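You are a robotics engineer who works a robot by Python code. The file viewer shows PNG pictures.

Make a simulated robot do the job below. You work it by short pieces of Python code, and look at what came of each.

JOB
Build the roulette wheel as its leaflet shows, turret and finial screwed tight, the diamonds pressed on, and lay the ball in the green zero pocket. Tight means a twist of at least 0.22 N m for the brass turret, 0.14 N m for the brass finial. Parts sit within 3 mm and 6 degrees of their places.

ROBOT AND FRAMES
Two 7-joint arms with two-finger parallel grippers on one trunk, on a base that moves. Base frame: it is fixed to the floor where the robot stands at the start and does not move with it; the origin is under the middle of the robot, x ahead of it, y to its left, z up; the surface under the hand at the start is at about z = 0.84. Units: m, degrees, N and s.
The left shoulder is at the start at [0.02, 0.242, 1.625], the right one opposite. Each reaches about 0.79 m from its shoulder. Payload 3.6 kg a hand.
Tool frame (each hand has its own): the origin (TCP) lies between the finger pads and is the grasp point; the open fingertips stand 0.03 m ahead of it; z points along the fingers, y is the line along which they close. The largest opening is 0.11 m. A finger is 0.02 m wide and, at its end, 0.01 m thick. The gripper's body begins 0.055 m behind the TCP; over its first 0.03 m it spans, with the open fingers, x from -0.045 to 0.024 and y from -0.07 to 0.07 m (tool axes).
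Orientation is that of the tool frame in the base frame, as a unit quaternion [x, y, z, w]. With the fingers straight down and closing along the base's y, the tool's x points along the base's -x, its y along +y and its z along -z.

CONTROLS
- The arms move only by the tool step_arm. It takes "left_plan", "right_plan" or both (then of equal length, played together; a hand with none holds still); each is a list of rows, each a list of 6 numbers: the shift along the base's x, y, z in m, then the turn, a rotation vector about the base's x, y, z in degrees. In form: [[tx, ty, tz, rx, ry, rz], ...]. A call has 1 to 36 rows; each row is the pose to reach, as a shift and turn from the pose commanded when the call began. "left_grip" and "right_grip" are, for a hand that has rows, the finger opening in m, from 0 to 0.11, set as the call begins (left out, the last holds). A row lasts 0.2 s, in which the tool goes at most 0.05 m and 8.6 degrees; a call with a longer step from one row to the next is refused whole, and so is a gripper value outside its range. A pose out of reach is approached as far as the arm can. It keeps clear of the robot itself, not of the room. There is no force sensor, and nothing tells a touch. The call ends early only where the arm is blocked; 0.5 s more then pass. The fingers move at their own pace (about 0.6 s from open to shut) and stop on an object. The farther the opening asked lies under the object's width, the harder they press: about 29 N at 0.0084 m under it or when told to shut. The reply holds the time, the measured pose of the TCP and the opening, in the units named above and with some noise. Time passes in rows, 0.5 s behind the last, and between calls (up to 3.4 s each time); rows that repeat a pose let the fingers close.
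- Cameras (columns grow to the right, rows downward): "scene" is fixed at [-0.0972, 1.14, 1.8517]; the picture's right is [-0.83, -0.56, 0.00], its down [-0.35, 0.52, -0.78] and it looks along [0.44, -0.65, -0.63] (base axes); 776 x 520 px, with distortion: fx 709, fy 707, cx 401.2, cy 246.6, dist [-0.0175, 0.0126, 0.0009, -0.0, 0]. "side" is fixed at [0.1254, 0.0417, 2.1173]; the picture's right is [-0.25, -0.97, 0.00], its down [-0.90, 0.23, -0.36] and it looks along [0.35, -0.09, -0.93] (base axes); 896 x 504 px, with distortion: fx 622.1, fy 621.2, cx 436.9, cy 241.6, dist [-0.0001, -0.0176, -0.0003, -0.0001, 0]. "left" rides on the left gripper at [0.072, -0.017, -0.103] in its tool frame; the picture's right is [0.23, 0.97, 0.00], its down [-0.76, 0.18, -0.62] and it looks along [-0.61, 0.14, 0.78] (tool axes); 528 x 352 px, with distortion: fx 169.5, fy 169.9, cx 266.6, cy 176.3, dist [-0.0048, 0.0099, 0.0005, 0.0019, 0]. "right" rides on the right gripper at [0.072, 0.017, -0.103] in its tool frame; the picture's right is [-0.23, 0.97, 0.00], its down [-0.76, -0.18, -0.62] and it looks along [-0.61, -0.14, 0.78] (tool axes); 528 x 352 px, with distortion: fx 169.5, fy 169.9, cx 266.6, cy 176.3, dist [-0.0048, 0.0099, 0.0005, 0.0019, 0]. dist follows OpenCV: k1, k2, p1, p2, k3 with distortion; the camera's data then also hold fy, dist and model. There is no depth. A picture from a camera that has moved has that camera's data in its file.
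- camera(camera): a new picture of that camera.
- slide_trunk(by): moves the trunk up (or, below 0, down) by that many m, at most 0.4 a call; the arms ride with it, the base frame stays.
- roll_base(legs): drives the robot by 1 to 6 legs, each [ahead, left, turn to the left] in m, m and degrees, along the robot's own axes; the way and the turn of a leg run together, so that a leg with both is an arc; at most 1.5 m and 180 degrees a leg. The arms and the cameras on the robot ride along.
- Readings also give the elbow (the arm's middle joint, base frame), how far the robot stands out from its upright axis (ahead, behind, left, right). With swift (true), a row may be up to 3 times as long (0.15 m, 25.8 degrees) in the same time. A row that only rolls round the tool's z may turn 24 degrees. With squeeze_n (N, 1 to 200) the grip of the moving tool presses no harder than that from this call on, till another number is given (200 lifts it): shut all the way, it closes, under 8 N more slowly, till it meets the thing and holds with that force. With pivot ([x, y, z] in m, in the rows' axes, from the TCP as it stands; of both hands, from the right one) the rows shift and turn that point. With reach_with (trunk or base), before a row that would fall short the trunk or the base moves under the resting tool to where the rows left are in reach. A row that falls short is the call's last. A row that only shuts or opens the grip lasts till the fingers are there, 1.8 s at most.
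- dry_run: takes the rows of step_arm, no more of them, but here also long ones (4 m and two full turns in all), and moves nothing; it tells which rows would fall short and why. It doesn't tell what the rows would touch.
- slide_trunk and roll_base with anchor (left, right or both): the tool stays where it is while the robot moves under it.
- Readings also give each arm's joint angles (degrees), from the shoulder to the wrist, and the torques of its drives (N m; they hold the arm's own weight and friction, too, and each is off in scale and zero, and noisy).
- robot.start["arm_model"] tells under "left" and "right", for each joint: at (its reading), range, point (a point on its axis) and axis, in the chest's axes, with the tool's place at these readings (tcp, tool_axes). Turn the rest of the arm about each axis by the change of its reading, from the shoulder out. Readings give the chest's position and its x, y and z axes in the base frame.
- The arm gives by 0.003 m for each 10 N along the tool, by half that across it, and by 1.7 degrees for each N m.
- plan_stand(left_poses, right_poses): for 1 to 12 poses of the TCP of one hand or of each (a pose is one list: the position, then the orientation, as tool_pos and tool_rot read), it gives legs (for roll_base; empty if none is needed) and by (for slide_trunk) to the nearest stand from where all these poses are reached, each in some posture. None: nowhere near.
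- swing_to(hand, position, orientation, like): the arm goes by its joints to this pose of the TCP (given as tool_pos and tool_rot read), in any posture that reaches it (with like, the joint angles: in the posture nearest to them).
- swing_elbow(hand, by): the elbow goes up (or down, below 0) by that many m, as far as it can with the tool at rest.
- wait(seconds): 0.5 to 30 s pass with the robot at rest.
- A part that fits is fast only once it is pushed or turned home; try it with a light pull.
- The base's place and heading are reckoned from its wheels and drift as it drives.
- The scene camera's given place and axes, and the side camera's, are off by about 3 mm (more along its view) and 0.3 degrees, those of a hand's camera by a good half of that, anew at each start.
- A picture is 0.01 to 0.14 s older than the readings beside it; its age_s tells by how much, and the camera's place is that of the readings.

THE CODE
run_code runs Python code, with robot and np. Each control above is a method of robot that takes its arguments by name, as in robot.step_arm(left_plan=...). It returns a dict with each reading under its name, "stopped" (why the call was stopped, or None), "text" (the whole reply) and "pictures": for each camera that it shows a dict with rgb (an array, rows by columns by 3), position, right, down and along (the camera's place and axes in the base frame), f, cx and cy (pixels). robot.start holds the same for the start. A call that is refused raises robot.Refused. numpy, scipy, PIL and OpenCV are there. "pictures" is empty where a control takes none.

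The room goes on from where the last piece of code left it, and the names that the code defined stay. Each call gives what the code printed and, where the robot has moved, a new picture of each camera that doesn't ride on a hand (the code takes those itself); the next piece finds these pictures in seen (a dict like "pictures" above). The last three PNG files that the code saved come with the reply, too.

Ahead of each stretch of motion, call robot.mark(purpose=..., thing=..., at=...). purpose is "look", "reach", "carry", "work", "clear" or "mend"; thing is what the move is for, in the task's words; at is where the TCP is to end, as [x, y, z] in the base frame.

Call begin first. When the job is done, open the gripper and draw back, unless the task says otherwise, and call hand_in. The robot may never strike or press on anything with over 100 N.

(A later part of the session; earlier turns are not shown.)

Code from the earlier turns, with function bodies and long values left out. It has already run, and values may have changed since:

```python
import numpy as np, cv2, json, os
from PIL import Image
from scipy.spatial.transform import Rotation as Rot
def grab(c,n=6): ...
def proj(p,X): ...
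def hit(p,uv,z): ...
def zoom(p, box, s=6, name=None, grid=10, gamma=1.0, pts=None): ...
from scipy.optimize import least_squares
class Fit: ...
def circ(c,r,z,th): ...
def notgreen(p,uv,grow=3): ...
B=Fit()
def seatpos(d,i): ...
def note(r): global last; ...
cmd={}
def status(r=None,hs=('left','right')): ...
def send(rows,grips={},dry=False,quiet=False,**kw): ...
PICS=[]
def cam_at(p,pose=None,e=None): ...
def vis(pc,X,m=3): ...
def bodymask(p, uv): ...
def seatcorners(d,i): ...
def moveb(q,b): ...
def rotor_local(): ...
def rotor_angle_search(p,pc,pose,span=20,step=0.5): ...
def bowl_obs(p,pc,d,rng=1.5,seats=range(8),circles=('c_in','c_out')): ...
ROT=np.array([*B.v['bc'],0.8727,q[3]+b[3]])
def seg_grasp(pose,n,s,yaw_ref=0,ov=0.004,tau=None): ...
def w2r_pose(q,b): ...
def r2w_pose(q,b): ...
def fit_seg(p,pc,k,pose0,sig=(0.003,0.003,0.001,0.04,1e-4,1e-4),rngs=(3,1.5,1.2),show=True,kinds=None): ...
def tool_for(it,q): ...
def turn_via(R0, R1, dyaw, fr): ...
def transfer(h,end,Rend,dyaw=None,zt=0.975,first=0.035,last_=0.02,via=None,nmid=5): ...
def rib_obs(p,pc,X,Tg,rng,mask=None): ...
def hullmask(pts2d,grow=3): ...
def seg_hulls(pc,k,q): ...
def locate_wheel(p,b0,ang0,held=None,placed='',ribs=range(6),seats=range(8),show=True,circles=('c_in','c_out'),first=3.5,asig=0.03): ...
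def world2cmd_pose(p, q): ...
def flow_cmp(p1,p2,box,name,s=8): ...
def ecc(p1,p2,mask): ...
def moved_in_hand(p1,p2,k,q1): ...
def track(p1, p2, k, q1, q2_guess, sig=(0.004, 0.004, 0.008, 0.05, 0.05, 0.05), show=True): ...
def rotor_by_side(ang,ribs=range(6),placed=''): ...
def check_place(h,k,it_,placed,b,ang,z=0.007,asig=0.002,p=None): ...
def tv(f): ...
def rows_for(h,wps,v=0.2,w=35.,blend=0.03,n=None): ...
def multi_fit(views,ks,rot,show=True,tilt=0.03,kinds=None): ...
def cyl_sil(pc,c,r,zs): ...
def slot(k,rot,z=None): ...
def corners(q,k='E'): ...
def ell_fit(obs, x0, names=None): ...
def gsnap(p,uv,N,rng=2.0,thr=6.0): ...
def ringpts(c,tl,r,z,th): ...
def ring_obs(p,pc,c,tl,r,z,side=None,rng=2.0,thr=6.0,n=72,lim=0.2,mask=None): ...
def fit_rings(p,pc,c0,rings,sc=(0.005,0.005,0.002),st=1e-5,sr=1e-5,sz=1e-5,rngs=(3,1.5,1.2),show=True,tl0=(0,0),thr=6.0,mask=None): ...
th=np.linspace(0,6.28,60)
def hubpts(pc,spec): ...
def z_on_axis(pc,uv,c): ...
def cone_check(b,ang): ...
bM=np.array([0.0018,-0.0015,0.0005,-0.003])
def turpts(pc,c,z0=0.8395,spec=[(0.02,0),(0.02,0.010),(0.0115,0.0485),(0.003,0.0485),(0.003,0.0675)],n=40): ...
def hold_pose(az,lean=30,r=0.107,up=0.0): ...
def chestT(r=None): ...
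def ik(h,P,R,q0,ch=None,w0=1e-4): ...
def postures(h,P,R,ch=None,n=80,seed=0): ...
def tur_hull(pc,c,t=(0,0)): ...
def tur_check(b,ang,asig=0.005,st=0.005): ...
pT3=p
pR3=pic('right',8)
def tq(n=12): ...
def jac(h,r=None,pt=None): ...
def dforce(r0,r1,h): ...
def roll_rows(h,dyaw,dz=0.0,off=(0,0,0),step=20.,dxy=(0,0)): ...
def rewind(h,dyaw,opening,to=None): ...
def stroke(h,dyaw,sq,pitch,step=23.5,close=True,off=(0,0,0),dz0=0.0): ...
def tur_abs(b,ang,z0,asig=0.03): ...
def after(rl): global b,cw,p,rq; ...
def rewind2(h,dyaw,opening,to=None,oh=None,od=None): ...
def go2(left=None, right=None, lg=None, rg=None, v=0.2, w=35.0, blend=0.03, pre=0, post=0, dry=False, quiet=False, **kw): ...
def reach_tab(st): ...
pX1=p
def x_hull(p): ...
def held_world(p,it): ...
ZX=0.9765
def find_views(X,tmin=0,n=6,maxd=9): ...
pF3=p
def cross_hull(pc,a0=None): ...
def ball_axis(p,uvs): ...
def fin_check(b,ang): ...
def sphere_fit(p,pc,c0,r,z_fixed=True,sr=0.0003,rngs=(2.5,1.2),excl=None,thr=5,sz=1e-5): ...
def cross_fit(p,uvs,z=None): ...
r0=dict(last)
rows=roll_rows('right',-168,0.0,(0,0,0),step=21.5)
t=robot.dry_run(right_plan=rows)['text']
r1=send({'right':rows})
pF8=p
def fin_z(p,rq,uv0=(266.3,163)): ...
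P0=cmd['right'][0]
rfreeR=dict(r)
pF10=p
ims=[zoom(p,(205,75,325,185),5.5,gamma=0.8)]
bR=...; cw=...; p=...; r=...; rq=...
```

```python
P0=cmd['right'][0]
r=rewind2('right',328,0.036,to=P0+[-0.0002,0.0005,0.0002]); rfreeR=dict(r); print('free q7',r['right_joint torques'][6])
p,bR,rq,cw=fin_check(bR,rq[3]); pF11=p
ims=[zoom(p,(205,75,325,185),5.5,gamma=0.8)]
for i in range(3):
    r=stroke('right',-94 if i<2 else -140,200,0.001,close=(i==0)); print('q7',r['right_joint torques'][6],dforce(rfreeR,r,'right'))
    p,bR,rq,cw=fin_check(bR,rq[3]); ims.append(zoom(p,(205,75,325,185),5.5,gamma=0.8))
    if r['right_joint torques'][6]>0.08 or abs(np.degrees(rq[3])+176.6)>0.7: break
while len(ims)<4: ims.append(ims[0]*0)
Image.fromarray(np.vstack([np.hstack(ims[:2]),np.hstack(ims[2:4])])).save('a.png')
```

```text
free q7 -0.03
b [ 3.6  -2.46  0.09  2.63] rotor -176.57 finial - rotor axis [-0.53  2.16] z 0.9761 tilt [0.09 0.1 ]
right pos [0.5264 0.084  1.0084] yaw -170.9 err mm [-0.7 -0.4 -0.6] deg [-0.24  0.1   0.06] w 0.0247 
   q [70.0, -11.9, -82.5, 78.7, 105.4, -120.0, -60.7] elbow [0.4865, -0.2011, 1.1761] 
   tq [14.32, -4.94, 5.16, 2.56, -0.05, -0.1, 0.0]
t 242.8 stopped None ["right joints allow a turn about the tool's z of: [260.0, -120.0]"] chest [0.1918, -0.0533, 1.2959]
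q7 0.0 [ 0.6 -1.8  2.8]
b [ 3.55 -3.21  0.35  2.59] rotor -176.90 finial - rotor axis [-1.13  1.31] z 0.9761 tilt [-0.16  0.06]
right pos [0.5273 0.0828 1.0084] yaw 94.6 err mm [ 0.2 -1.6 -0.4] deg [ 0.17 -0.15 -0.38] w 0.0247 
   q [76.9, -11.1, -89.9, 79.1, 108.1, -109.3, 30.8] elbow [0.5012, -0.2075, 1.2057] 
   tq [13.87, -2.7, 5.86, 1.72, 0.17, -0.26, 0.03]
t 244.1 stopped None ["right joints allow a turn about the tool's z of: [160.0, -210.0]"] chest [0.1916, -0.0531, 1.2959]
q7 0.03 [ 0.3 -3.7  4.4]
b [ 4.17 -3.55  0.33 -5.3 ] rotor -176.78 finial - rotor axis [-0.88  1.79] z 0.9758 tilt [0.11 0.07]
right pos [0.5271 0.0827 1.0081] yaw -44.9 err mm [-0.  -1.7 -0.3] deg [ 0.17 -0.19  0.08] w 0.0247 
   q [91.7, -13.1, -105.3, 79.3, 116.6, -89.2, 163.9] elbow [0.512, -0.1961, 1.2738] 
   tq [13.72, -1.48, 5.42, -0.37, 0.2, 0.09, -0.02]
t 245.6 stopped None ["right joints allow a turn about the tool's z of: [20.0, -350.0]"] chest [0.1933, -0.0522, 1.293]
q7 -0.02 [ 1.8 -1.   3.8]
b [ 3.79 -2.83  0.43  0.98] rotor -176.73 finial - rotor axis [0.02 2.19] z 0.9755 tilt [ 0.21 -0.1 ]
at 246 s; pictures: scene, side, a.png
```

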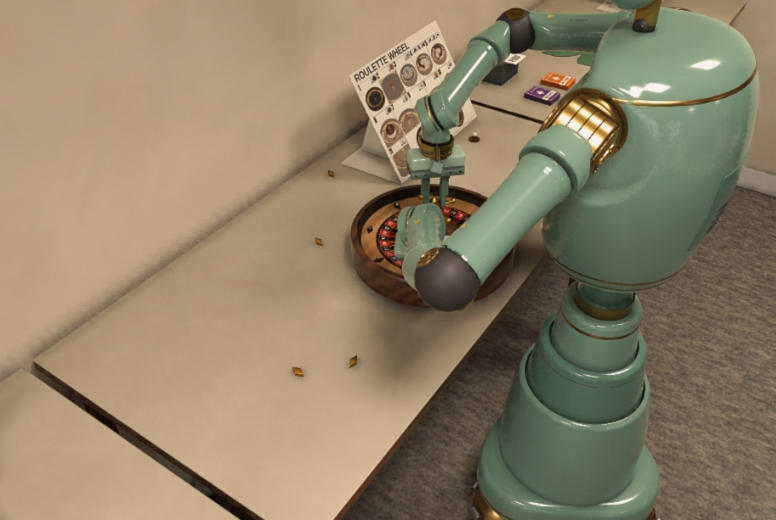

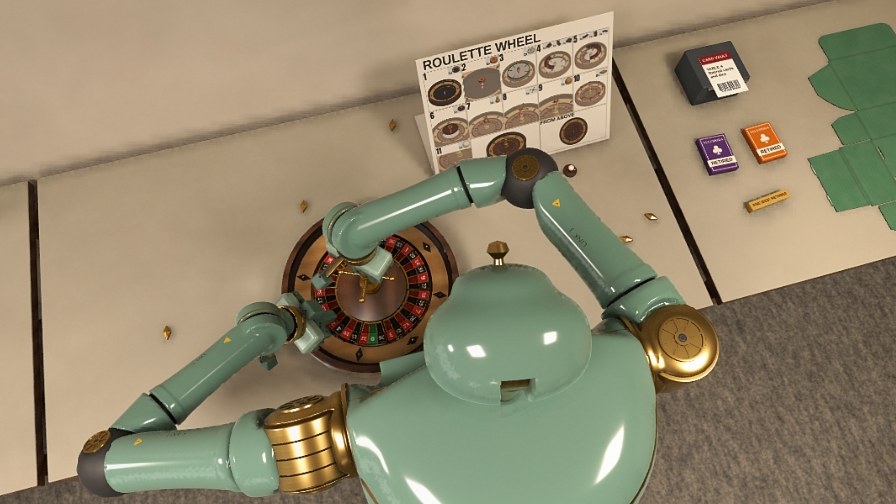

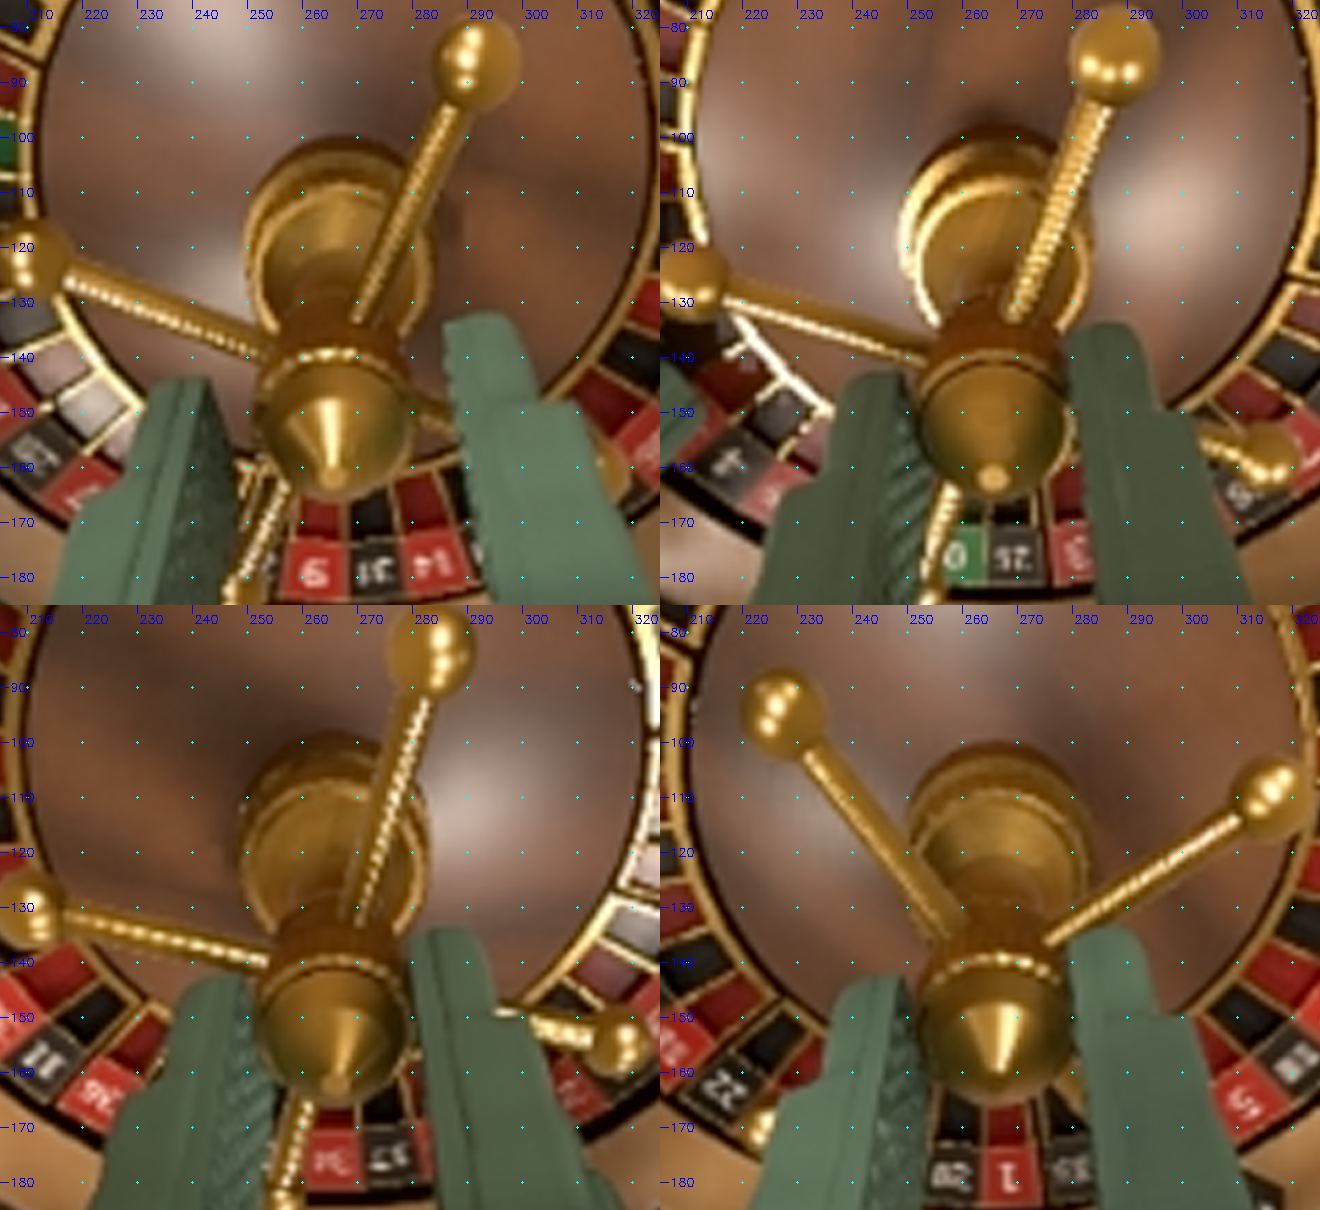

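```python
from scipy.ndimage import map_coordinates as mc
def shift2d(p1,p2,uvs,s0=(0,0),scale_about=None):
    G=[cv2.GaussianBlur(p['rgbf'].astype(np.float32).mean(-1),(0,0),0.6) for p in(p1,p2)]
    a=mc(G[0],[uvs[:,1],uvs[:,0]],order=3); a=(a-a.mean())/a.std()
    def f(s):
        U=uvs+s[:2]; b_=mc(G[1],[U[:,1],U[:,0]],order=3); return (a-(b_-b_.mean())/b_.std())
    o=least_squares(f,np.array(s0,float),diff_step=None,loss='soft_l1',f_scale=0.3); return o.x,np.sqrt(np.mean(o.fun**2))
def disk(c,r): g=np.arange(-r,r+.01,0.5); U=np.array([(a,b_) for a in g for b_ in g if a*a+b_*b_<=r*r]); return U+c
ref=pF10; feats={'fin':((264.8,151.5),13.5),'b1':((290.5,85),7.5),'b2':((210.5,122),7)}
res={}
for nm,p,s0 in[('F8',pF8,(-1.5,-0.6)),('F10',pF10,(0.01,0.01)),('F11',pF11,(0.7,0.7))]:
    U={k:np.array(c)+shift2d(ref,p,disk(np.array(c),r),s0)[0] for k,(c,r) in feats.items()}
    pc=p['cam']; X=np.array([hit(pc,U[k],ZX-0.0058) for k in('b1','b2')]); m=X.mean(0); d=(X[1]-X[0])/2; n=np.array([-d[1],d[0],0]); n*=np.sign(n[:2]@(ROT[:2]-m[:2])); cc=m+n/np.linalg.norm(n)*0.05/2**.5
    print(nm,{k:v.round(2) for k,v in U.items()},'cross',cc.round(4),'span %.2f'%(np.linalg.norm(d)*2000/2**.5),'finial point z',z_on_axis(pc,U['fin'],cc))
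ps=grab('side',8); psc=grab('scene',10); zoom(psc,(415,175,460,220),18,'a.png',5,gamma=0.8)
```

```text
F8 {'fin': array([263.58, 150.86]), 'b1': array([289.24,  83.95]), 'b2': array([209.57, 121.07])} cross [0.5308 0.083  0.9707] span 50.33 finial point z (np.float64(0.9888), np.float64(0.64))
F10 {'fin': array([264.8, 151.5]), 'b1': array([290.5,  85. ]), 'b2': array([210.5, 122. ])} cross [0.5306 0.0829 0.9707] span 50.35 finial point z (np.float64(0.9881), np.float64(0.45))
F11 {'fin': array([265.64, 151.98]), 'b1': array([291.45,  85.86]), 'b2': array([210.65, 122.89])} cross [0.5304 0.0826 0.9707] span 50.37 finial point z (np.float64(0.9869), np.float64(0.16))
at 246 s; pictures: a.png
```

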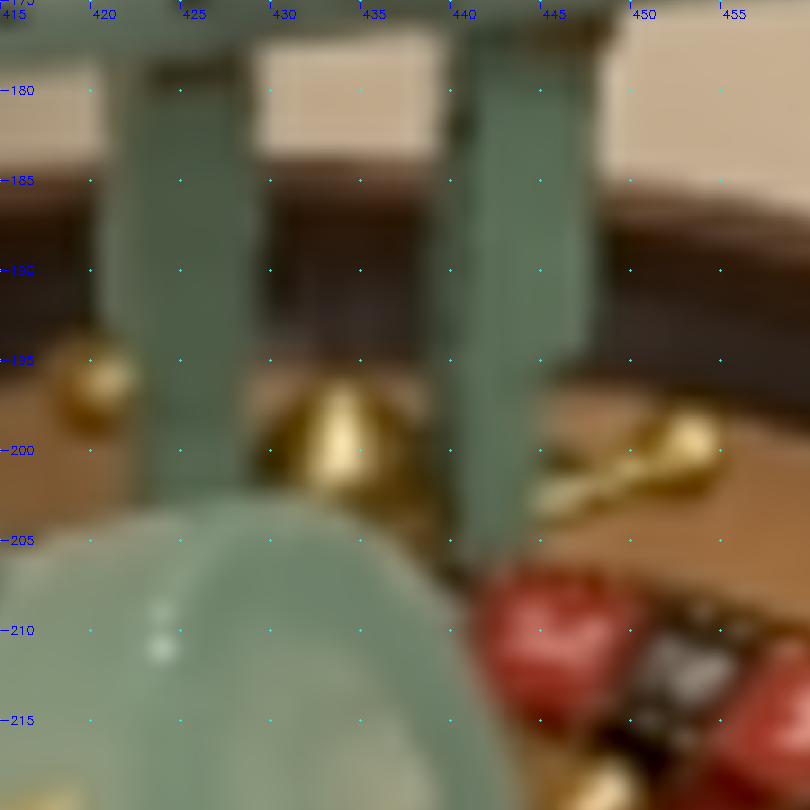

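```python
P0=cmd['right'][0]
r=rewind2('right',328,0.036,to=P0+[-0.0001,0.0002,0.0003]); rfreeR=dict(r); print('free q7',r['right_joint torques'][6])
p,bR,rq,cw=fin_check(bR,rq[3]); pF12=p
ims=[zoom(p,(205,75,325,185),5.5,gamma=0.8)]
for i,a in enumerate([-70,-70,-70,-118]):
    r=stroke('right',a,200,0.001,close=(i==0)); print('q7',r['right_joint torques'][6],dforce(rfreeR,r,'right'))
    p,bR,rq,cw=fin_check(bR,rq[3]); ims.append(zoom(p,(205,75,325,185),5.5,gamma=0.8))
    if r['right_joint torques'][6]>0.08 or abs(np.degrees(rq[3])+176.7)>0.7: break
while len(ims)<4: ims.append(ims[0]*0)
Image.fromarray(np.vstack([np.hstack(ims[:2]),np.hstack(ims[2:4])])).save('a.png')
```

```text
free q7 0.01
b [ 3.28 -2.92 -0.2   4.27] rotor -176.57 finial - rotor axis [-0.97  1.96] z 0.9752 tilt [0.26 0.07]
right pos [0.5261 0.083  1.0074] yaw -147.0 err mm [-0.9 -1.6 -1.1] deg [-0.15 -0.28 -0.01] w 0.0244 
   q [68.0, -12.1, -80.3, 79.1, 104.3, -123.1, -83.5] elbow [0.4834, -0.2, 1.1669] 
   tq [13.5, -5.34, 5.63, 2.79, 0.11, 0.11, -0.1]
t 251.0 stopped None ["right joints allow a turn about the tool's z of: [280.0, -90.0]"] chest [0.1938, -0.051, 1.2951]
q7 -0.1 [ 0.3 -0.4  1.8]
b [ 3.69 -3.53 -0.2  -0.25] rotor -176.83 finial - rotor axis [-0.8   1.09] z 0.9750 tilt [-0.08 -0.26]
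right pos [0.5253 0.0848 1.0073] yaw 142.8 err mm [-1.7  0.2 -1. ] deg [-0.14 -0.07 -0.2 ] w 0.0244 
   q [73.4, -11.4, -86.2, 79.2, 106.5, -114.7, -15.6] elbow [0.4938, -0.2016, 1.1906] 
   tq [13.95, -3.29, 5.72, 1.97, -0.03, -0.36, -0.02]
t 252.0 stopped None ["right joints allow a turn about the tool's z of: [210.0, -160.0]"] chest [0.193, -0.0528, 1.2941]
q7 -0.02 [ 1.2 -3.2  3. ]
b [ 3.25 -2.74 -0.17 -1.94] rotor -176.84 finial - rotor axis [-1.56  2.39] z 0.9748 tilt [-0.09 -0.08]
right pos [0.5268 0.0841 1.008 ] yaw 73.4 err mm [-0.2 -0.5 -0.1] deg [-0.09 -0.07  0.42] w 0.0244 
   q [79.3, -11.4, -92.6, 78.9, 109.5, -106.3, 51.3] elbow [0.5024, -0.2044, 1.2177] 
   tq [13.03, -4.62, 5.14, 1.34, 0.83, 0.47, 0.18]
t 253.8 stopped None ["right joints allow a turn about the tool's z of: [140.0, -230.0]"] chest [0.1928, -0.0526, 1.2949]
q7 0.18 [-1.6 -0.5  0.3]
b [ 3.2  -3.81  0.02  7.43] rotor -176.94 finial - rotor axis [-1.74  2.09] z 0.9748 tilt [-0.13  0.03]
at 254 s; pictures: scene, side, a.png
```

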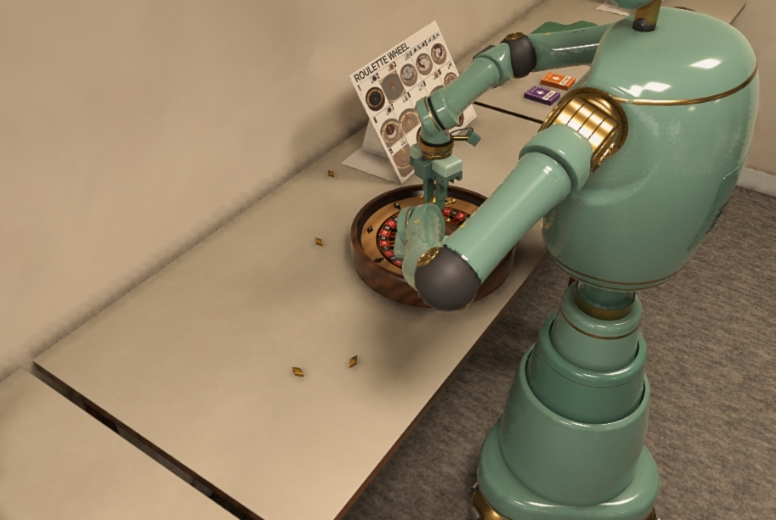

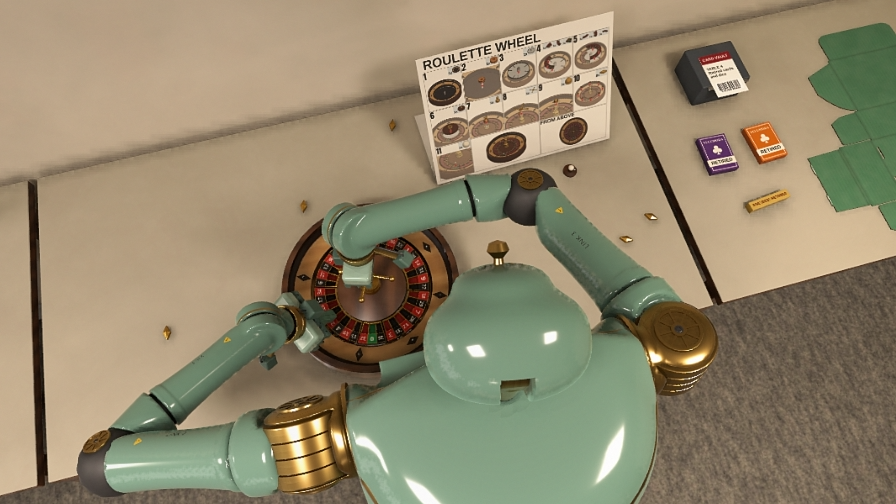

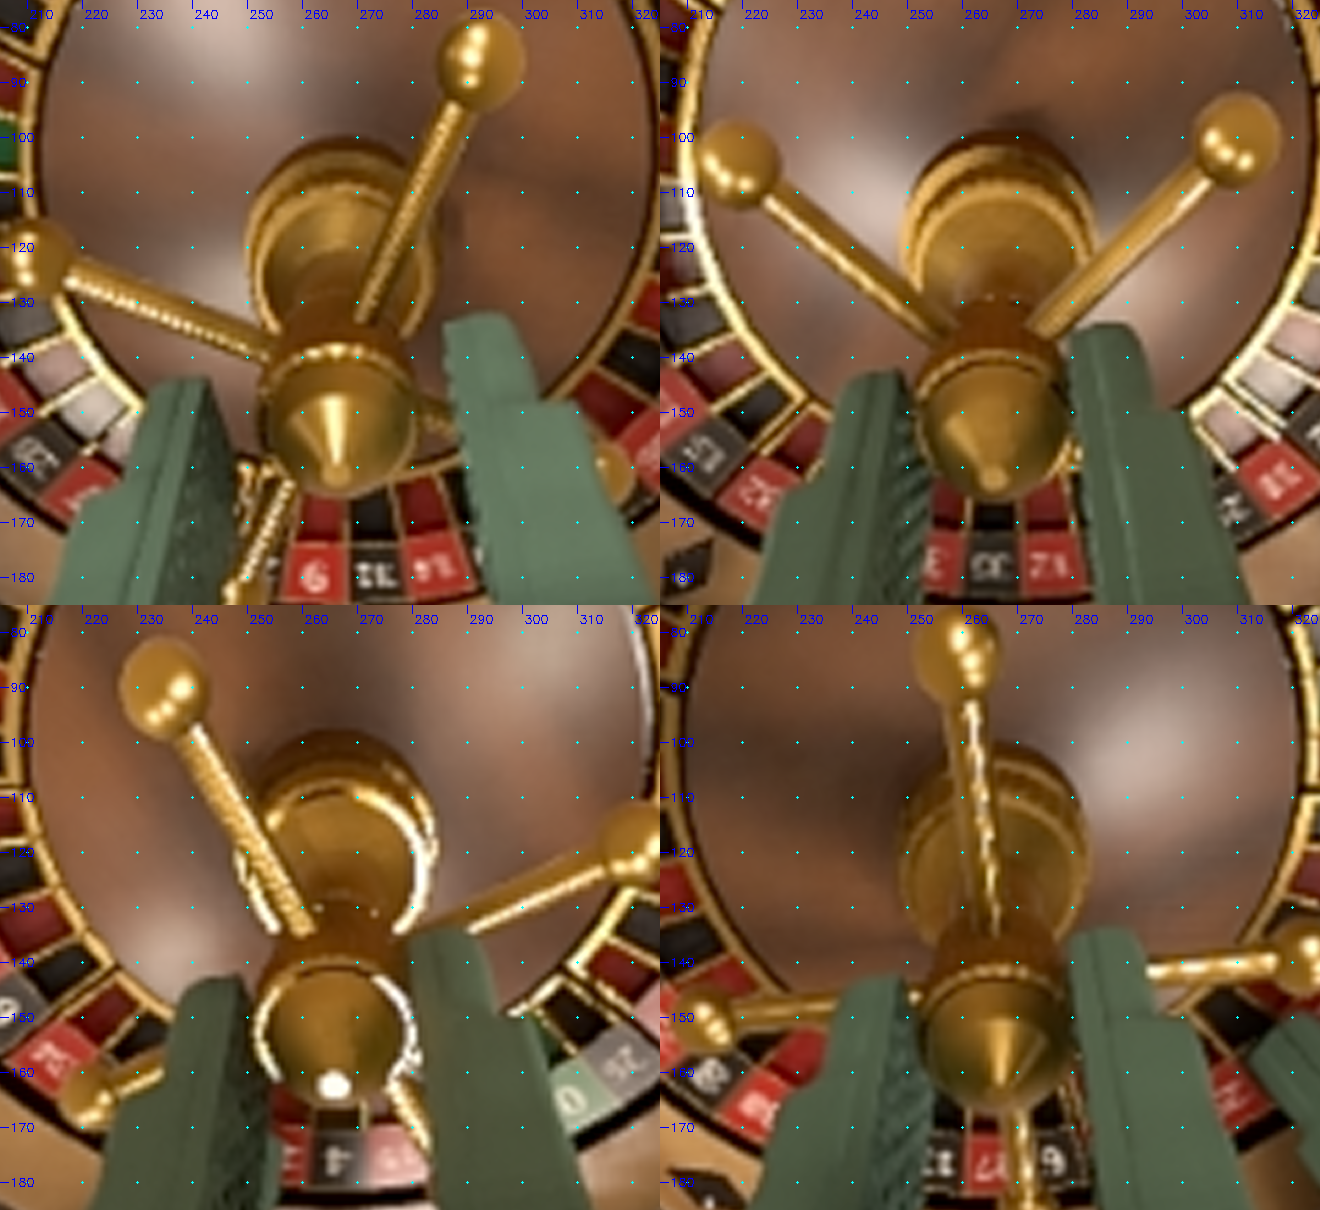

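```python
pa=p
r=stroke('right',-14,200,0.0,step=7,close=False); print('q7',r['right_joint torques'][6],dforce(rfreeR,r,'right'))
p,bR,rq,cw=fin_check(bR,rq[3])
Image.fromarray(np.hstack([zoom(pa,(195,70,335,185),5,gamma=0.8),zoom(p,(195,70,335,185),5,gamma=0.8)])).save('a.png')
```

```text
right pos [0.5264 0.0841 1.0081] yaw 59.6 err mm [-0.6 -0.5  0. ] deg [-0.47  0.13  0.59] w 0.0253 
   q [80.8, -11.6, -94.2, 78.8, 110.5, -104.4, 64.5] elbow [0.5031, -0.2023, 1.2255] 
   tq [13.49, -4.2, 6.35, 1.99, 0.75, 0.82, 0.18]
t 254.6 stopped None ["right joints allow a turn about the tool's z of: [130.0, -240.0]"] chest [0.1931, -0.0524, 1.2948]
q7 0.18 [-1.4  1.5  2.5]
b [ 2.87 -3.95  0.02 11.36] rotor -177.62 finial - rotor axis [-1.71  1.53] z 0.9748 tilt [-0.19  0.23]
at 255 s; pictures: scene, side, a.png
```

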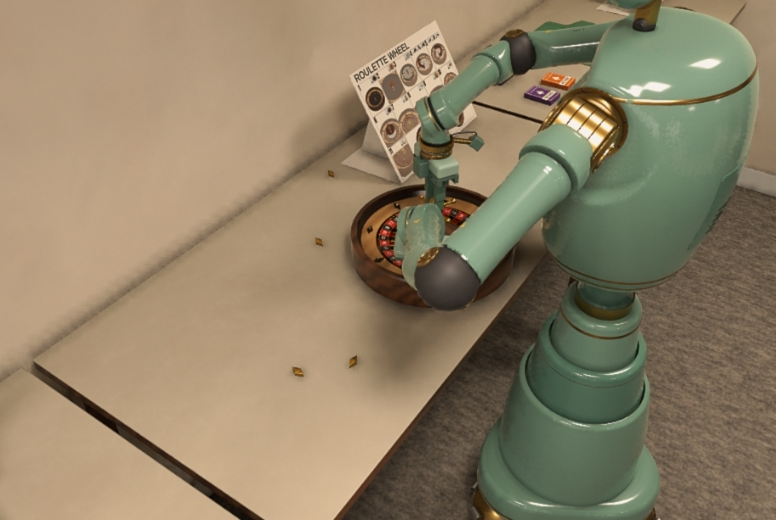

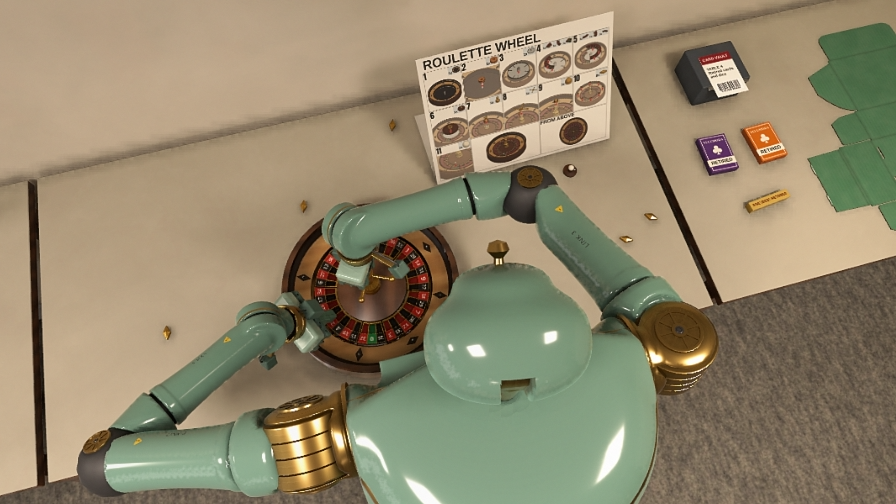

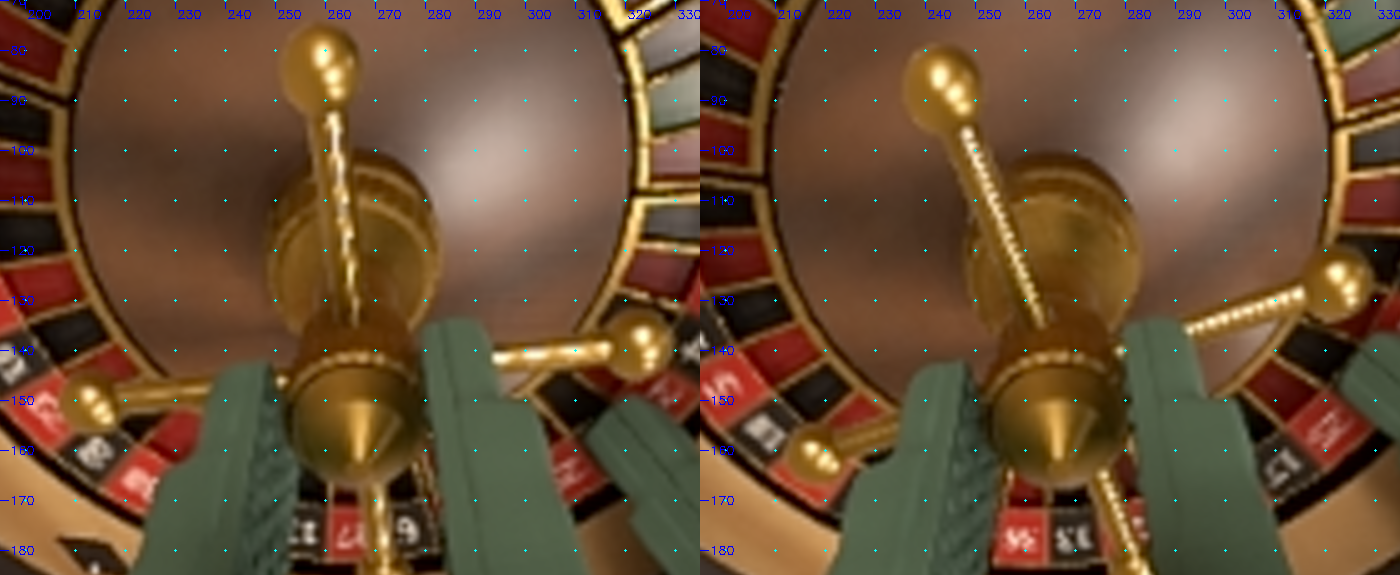

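```python
for k in['d2','d6','d3']:
    print(k,find_views(B.v[k],tmin=0,n=4))
# hand-picked corners of d6 in pX1
pc=cam_at(pX1)
def dia_pts(x,dm):
    a,b_,h,H=dm; L=np.array([[a,0,0],[0,b_,0],[-a,0,0],[0,-b_,0],[a,0,h],[0,b_,h],[-a,0,h],[0,-b_,h],[0,0,H]])
    R=Rot.from_rotvec([*(x[4:6] if len(x)>4 else (0,0)),0])*Rot.from_rotvec([0,0,x[3]]); return R.apply(L)+x[:3]
zt=0.8395+0.0013
U=np.array([(479,74.5),(470,95.5),(490.3,76),(479.5,98.3),(505.5,83),(494,104.3),(496.5,91.3)])
for u in U[:2]: print(hit(pc,u,zt))
for u in U[2:6]: print(hit(pc,u,zt+0.007))
ims=[]
for k in['d2','d6','d3','d4']:
    for d,i,nm,uv,t in find_views(B.v[k],tmin=0,n=2): ims.append(zoom(PICS[i],(uv[0]-24,uv[1]-20,uv[0]+24,uv[1]+20),7,grid=10,gamma=0.8))
while len(ims)<8: ims.append(ims[0]*0)
Image.fromarray(np.vstack([np.hstack(ims[:4]),np.hstack(ims[4:8])])).save('a.png')
```

```text
d2 [(0.252, 47, 'left', [442.0, 16.0], 86.5), (0.262, 57, 'left', [297.0, 72.0], 100.7), (0.322, 96, 'left', [361.0, 74.0], 190.0), (0.35, 4, 'left', [328.0, 166.0], 26.7)]
d6 [(0.206, 48, 'right', [203.0, 176.0], 86.5), (0.246, 18, 'right', [21.0, 112.0], 52.0), (0.272, 30, 'right', [77.0, 129.0], 66.8), (0.291, 28, 'right', [106.0, 117.0], 65.3)]
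d3 [(0.239, 41, 'left', [350.0, 183.0], 78.5), (0.251, 53, 'left', [280.0, 24.0], 94.2), (0.509, 13, 'left', [510.0, 186.0], 44.2), (0.519, 72, 'left', [491.0, 194.0], 138.8)]
[ 0.45373178 -0.28202331  0.8408    ]
[ 0.45198836 -0.26613828  0.8408    ]
[ 0.45241452 -0.28148166  0.8478    ]
[ 0.45081649 -0.2652483   0.8478    ]
[ 0.4390124  -0.27333222  0.8478    ]
[ 0.43720448 -0.25717366  0.8478    ]
at 255 s; pictures: a.png
```

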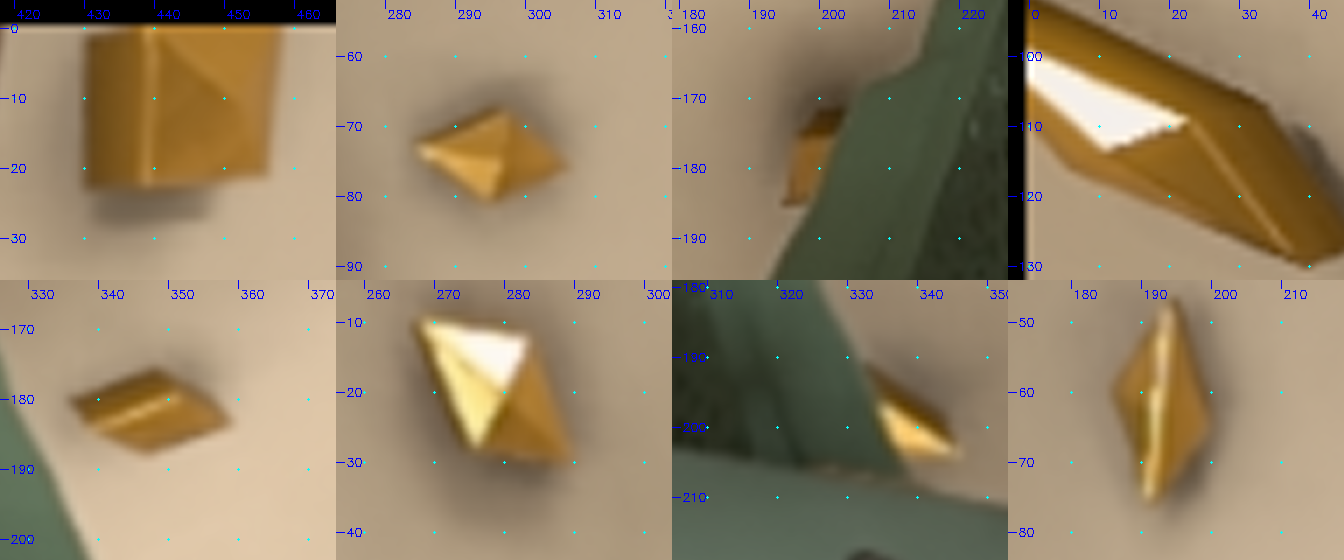

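```python
DF=[(0,1,5,4),(1,2,6,5),(2,3,7,6),(3,0,4,7),(4,5,8),(5,6,8),(6,7,8),(7,4,8),(3,2,1,0)]
DE={}
for fi,f_ in enumerate(DF):
    for i in range(len(f_)): DE.setdefault(tuple(sorted((f_[i],f_[(i+1)%len(f_)]))),[]).append(fi)
def dia_edges(pc,x,dm):
    V=dia_pts(x,dm); fv=[np.cross(V[f_[1]]-V[f_[0]],V[f_[2]]-V[f_[1]])@(pc['position']-V[f_[0]]) /np.linalg.norm(np.cross(V[f_[1]]-V[f_[0]],V[f_[2]]-V[f_[1]]))/np.linalg.norm(pc['position']-V[f_[0]]) for f_ in DF]
    return [(e,int(fv[a]>0)+int(fv[b_]>0),min(abs(fv[a]),abs(fv[b_]))) for e,(a,b_) in DE.items() if fv[a]>0 or fv[b_]>0]
def dia_obs(p,pc,x,dm,rng=1.5,thr=5,mask=None,bottom=True):
    V=dia_pts(x,dm); O=[]; Es=dia_edges(pc,x,dm); U=proj(pc,V)
    for (i,j),nv,gz in Es:
        if not bottom and j<4: continue
        L=np.linalg.norm(U[i]-U[j]); n=int(L/1.0)
        if L<3: continue
        t=np.linspace(1.3/L,1-1.3/L,max(n-1,2)); X=V[i]+(V[j]-V[i])*t[:,None]; ok=vis(pc,X,4); uv=proj(pc,X); T=(U[j]-U[i])/L; N=np.tile([T[1],-T[0]],(len(t),1))
        for (i2,j2),_,_ in Es:   # keep away from other edges
            if (i2,j2)==(i,j): continue
            a,b_=U[i2],U[j2]; s=np.clip((uv-a)@(b_-a)/((b_-a)@(b_-a)+1e-9),0,1); ok&=np.linalg.norm(uv-a-s[:,None]*(b_-a),axis=1)>(1.3 if p['name'] in('left','right') else 0.8)
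        u2,o2=gsnap(p,uv,N,rng,thr); ok&=o2
        if p['name'] in('left','right'):
            ok&=bodymask(p,u2)
            for d in(-2,0,2): ok&=notgreen(p,u2+d*N)
        if mask is not None: ok&=mask(u2)
        O+=[(i,j,t[k],*u2[k],*N[k]) for k in np.where(ok)[0]]
    return np.array(O).reshape(-1,7)
def dia_res(pc,x,dm,O,s=0.35):
    if not len(O): return np.zeros(0)
    V=dia_pts(x,dm); i=O[:,0].astype(int); j=O[:,1].astype(int); X=V[i]+(V[j]-V[i])*O[:,2:3]
    return ((proj(pc,X)-O[:,3:5])*O[:,5:7]).sum(1)/s
def fit_dia(p,pc,x0,sig=(0.003,0.003,0.0003,0.1,1e-4,1e-4),rngs=(2.5,1.5,1.0),show=True,mask=None,bottom=True,dm=None):
    dm=DM if dm is None else dm; x0=np.r_[x0,[0,0][:6-len(x0)]]; F=Fit(); F.add('x',x0,sig)
    for rg in rngs:
        O=dia_obs(p,pc,F.v['x'],dm,rg,mask=mask,bottom=bottom); F.solve(lambda v:[dia_res(pc,v['x'],dm,O)])
    x=F.v['x']
    if show: print('dia',x[:3].round(4),'ang %.1f'%np.degrees(x[3]),'tilt',np.degrees(x[4:]).round(1),'sd',(F.sd['x'][:3]*1000).round(2),np.degrees(F.sd['x'][3:]).round(1),'rms %.2f'%F.rms,len(O))
    return x,O
def dia_overlay(pc,x,dm=None):
    dm=DM if dm is None else dm; V=dia_pts(x,dm); return np.vstack([proj(pc,V[i]+(V[j]-V[i])*np.linspace(0,1,9)[:,None]) for (i,j),_,_ in dia_edges(pc,x,dm)])
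def dia_search(p,pc,c,z,dxy=0.003):
    # coarse search on the silhouette by colour
    im=p['rgbf']; sat=(im[...,0]-im[...,2])/(im.sum(-1)+30); u0=proj(pc,np.array([[c[0],c[1],z+0.005]]))[0]; R_=int(np.abs(proj(pc,circ(c,0.022,z+0.005,th))-u0).max())+3
    u,v=np.meshgrid(np.arange(int(u0[0])-R_,int(u0[0])+R_+1),np.arange(int(u0[1])-R_,int(u0[1])+R_+1)); S=sat[v.clip(0,im.shape[0]-1),u.clip(0,im.shape[1]-1)]; br=im.mean(-1)[v.clip(0,im.shape[0]-1),u.clip(0,im.shape[1]-1)]
    bg=np.median(S); M=((S>bg+0.06)|(br>np.median(br)+35)).astype(float)*2-1; best=(-1e9,None)
    for a in np.radians(np.arange(0,180,6)):
        for dx in np.arange(-dxy,dxy+1e-6,0.001):
            for dy in np.arange(-dxy,dxy+1e-6,0.001):
                x=np.array([c[0]+dx,c[1]+dy,z,a]); U=proj(pc,dia_pts(x,DM))-[u[0,0],v[0,0]]; m=np.zeros(M.shape,np.uint8); cv2.fillConvexPoly(m,(cv2.convexHull(U.astype(np.float32))[:,0]*16).astype(np.int32),1,shift=4)
                s=(M*m).sum()
                if s>best[0]: best=(s,x)
    return best[1]
DM=np.array([0.0146,0.0073,0.0078,0.011])
views=[(pX1,cam_at(pX1),(0.445,-0.269),0.8408),(PICS[57],moveb(cam_at(PICS[57]),np.array([0.0026,0.0016,0.001,0.0024])),B.v['d2'][:2],0.8395),(pF3,pF3['cam'],B.v['d2'][:2],0.8395),(pT3,pT3['cam'],B.v['d3'][:2],0.8395),(PICS[53],PICS[53].get('cam',moveb(cam_at(PICS[53]),bM)),B.v['d3'][:2],0.8395)]
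X0=[dia_search(p,pc,c,z,0.004) for p,pc,c,z in views]
F=Fit(); F.add('dm',DM,[0.001,0.001,0.001,0.001])
for n_,x in enumerate(X0): F.add('x%d'%n_,x,[0.003,0.003,0.0007,0.1])
for rg in(2,1.5,1.0):
    Os=[dia_obs(p,pc,F.v['x%d'%n_],F.v['dm'],rg) for n_,(p,pc,c,z) in enumerate(views)]
    F.solve(lambda v:[dia_res(views[n_][1],v['x%d'%n_],v['dm'],Os[n_]) for n_ in range(len(views))])
print(F.v['dm'],F.sd['dm'],F.rms,[len(o) for o in Os]); [print(F.v['x%d'%n_][:3].round(4),np.degrees(F.v['x%d'%n_][3]).round(1)) for n_ in range(len(views))]
ims=[]
for n_,(p,pc,c,z) in enumerate(views):
    uv=proj(pc,F.v['x%d'%n_][None,:3]+[0,0,0.005])[0]; ims.append(zoom(p,(uv[0]-24,uv[1]-20,uv[0]+24,uv[1]+20),9,grid=10,gamma=0.8,pts=dia_overlay(pc,F.v['x%d'%n_],F.v['dm'])))
ims.append(ims[0]*0); Image.fromarray(np.vstack([np.hstack(ims[:3]),np.hstack(ims[3:6])])).save('a.png')
```

```text
[0.01454012 0.00703749 0.00822163 0.01075266] [9.56141377e-05 5.36596242e-05 7.89895139e-05 1.16992021e-04] 1.0484950533543023 [127, 47, 68, 35, 86]
[ 0.4455 -0.2694  0.8404] 121.9
[0.77   0.1876 0.8398] 161.9
[0.7689 0.1872 0.8401] 164.3
[0.5555 0.5138 0.8393] -4.4
[0.5567 0.5135 0.8389] -5.3
at 255 s; pictures: a.png
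```

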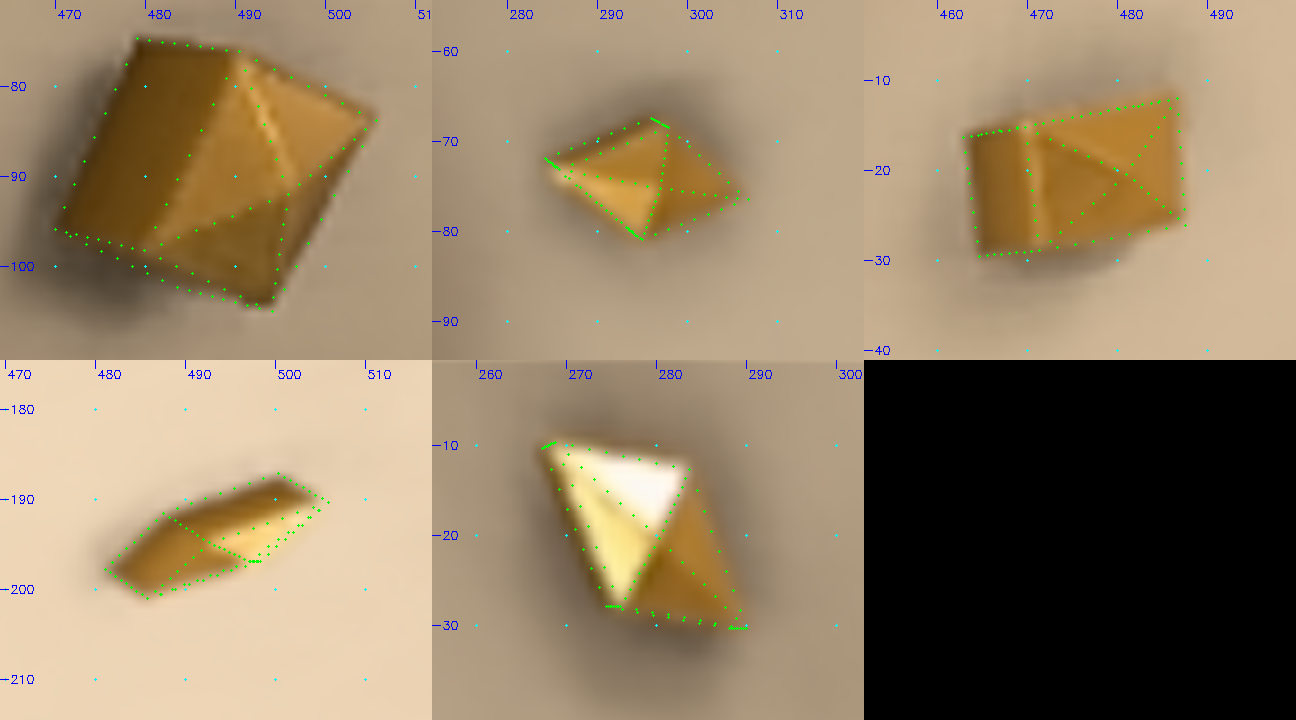

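```python
DM=np.array([0.0145,0.007,0.008,0.0108]); print(B.v['rh'])
SV=[]
for n_,p in enumerate(PICS):
    if 'cam' not in p or p['t']<20: continue
    for i in range(8):
        X=seatpos(B.v,i); pc=p['cam']
        if not vis(pc,seatcorners(B.v,i),6).all(): continue
        uv=proj(pc,X[None])[0]
        if not bodymask(p,proj(pc,seatcorners(B.v,i))+[0,4]).all(): continue
        if not notgreen(p,proj(pc,seatcorners(B.v,i))).all(): continue
        v=pc['position']-X; d=np.linalg.norm(v); er=np.r_[X[:2]-ROT[:2],0]; er/=np.linalg.norm(er); et=np.cross([0,0,1],er)
        SV.append((round(float(d),3),n_,i,round(float(np.degrees(np.arctan2(v@er,v[2]))),0),round(float(np.degrees(np.arctan2(v@et,v[2]))),0),uv))
SV.sort(key=lambda s:s[0]); sel=[]
for s in SV:
    if all(not(o[2]==s[2] and abs(o[3]-s[3])+abs(o[4]-s[4])<15) for o in sel): sel.append(s)
print([s[:5] for s in sel[:20]],len(SV))
ims=[zoom(PICS[s[1]],(s[5][0]-22,s[5][1]-20,s[5][0]+22,s[5][1]+20),6,grid=0,gamma=0.6,pts=proj(PICS[s[1]]['cam'],np.vstack([seatcorners(B.v,s[2]),seatpos(B.v,s[2])]))) for s in sel[:20]]
Image.fromarray(np.vstack([np.hstack(ims[k*5:k*5+5]) for k in range(4)])).save('a.png')
```

```text
[0.01578763 0.00791577 0.07212316]
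[(0.122, 77, 6, 47.0, -31.0), (0.126, 108, 3, 47.0, 17.0), (0.145, 49, 1, -25.0, 18.0), (0.147, 55, 5, -29.0, -23.0), (0.155, 29, 3, -21.0, -27.0), (0.156, 75, 5, 31.0, 57.0), (0.158, 61, 7, -30.0, 27.0), (0.174, 108, 4, 26.0, -60.0), (0.176, 8, 3, -53.0, 49.0), (0.188, 98, 6, 32.0, 25.0), (0.194, 16, 3, -46.0, 30.0), (0.196, 67, 1, -37.0, 25.0), (0.2, 92, 0, -31.0, 21.0), (0.201, 67, 4, -38.0, -26.0), (0.201, 98, 7, 26.0, -38.0), (0.201, 108, 2, 3.0, 65.0), (0.204, 90, 2, -33.0, -22.0), (0.205, 71, 6, 35.0, -17.0), (0.206, 77, 7, -12.0, -68.0), (0.207, 91, 7, -34.0, -23.0)] 231
Traceback (most recent call last):
  File "code166", line 18, in <module>
    Image.fromarray(np.vstack([np.hstack(ims[k*5:k*5+5]) for k in range(4)])).save('a.png')
                    ~~~~~~~~~^^^^^^^^^^^^^^^^^^^^^^^^^^^^^^^^^^^^^^^^^^^^^^^
ValueError: all the input array dimensions except for the concatenation axis must match exactly, but along dimension 1, the array at index 0 has size 1320 and the array at index 3 has size 1319
at 255 s; pictures: none, as the robot has not moved
```

```python
def zbox(uv,w,h): u,v=int(round(uv[0])),int(round(uv[1])); return (u-w,v-h,u+w,v+h)
ims=[zoom(PICS[s[1]],zbox(s[5],22,20),6,grid=0,gamma=0.6,pts=proj(PICS[s[1]]['cam'],np.vstack([seatcorners(B.v,s[2]),seatpos(B.v,s[2])]))) for s in sel[:20]]
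Image.fromarray(np.vstack([np.hstack(ims[k*5:k*5+5]) for k in range(4)])).save('a.png')
Image.fromarray(np.hstack([zoom(pR3,(350,92,405,132),12,grid=10,gamma=0.8),zoom(PICS[108],zbox(sel[1][5],27,20),12,grid=10,gamma=0.6)])).save('b.png')
```

```text
at 255 s; pictures: a.png, b.png
```

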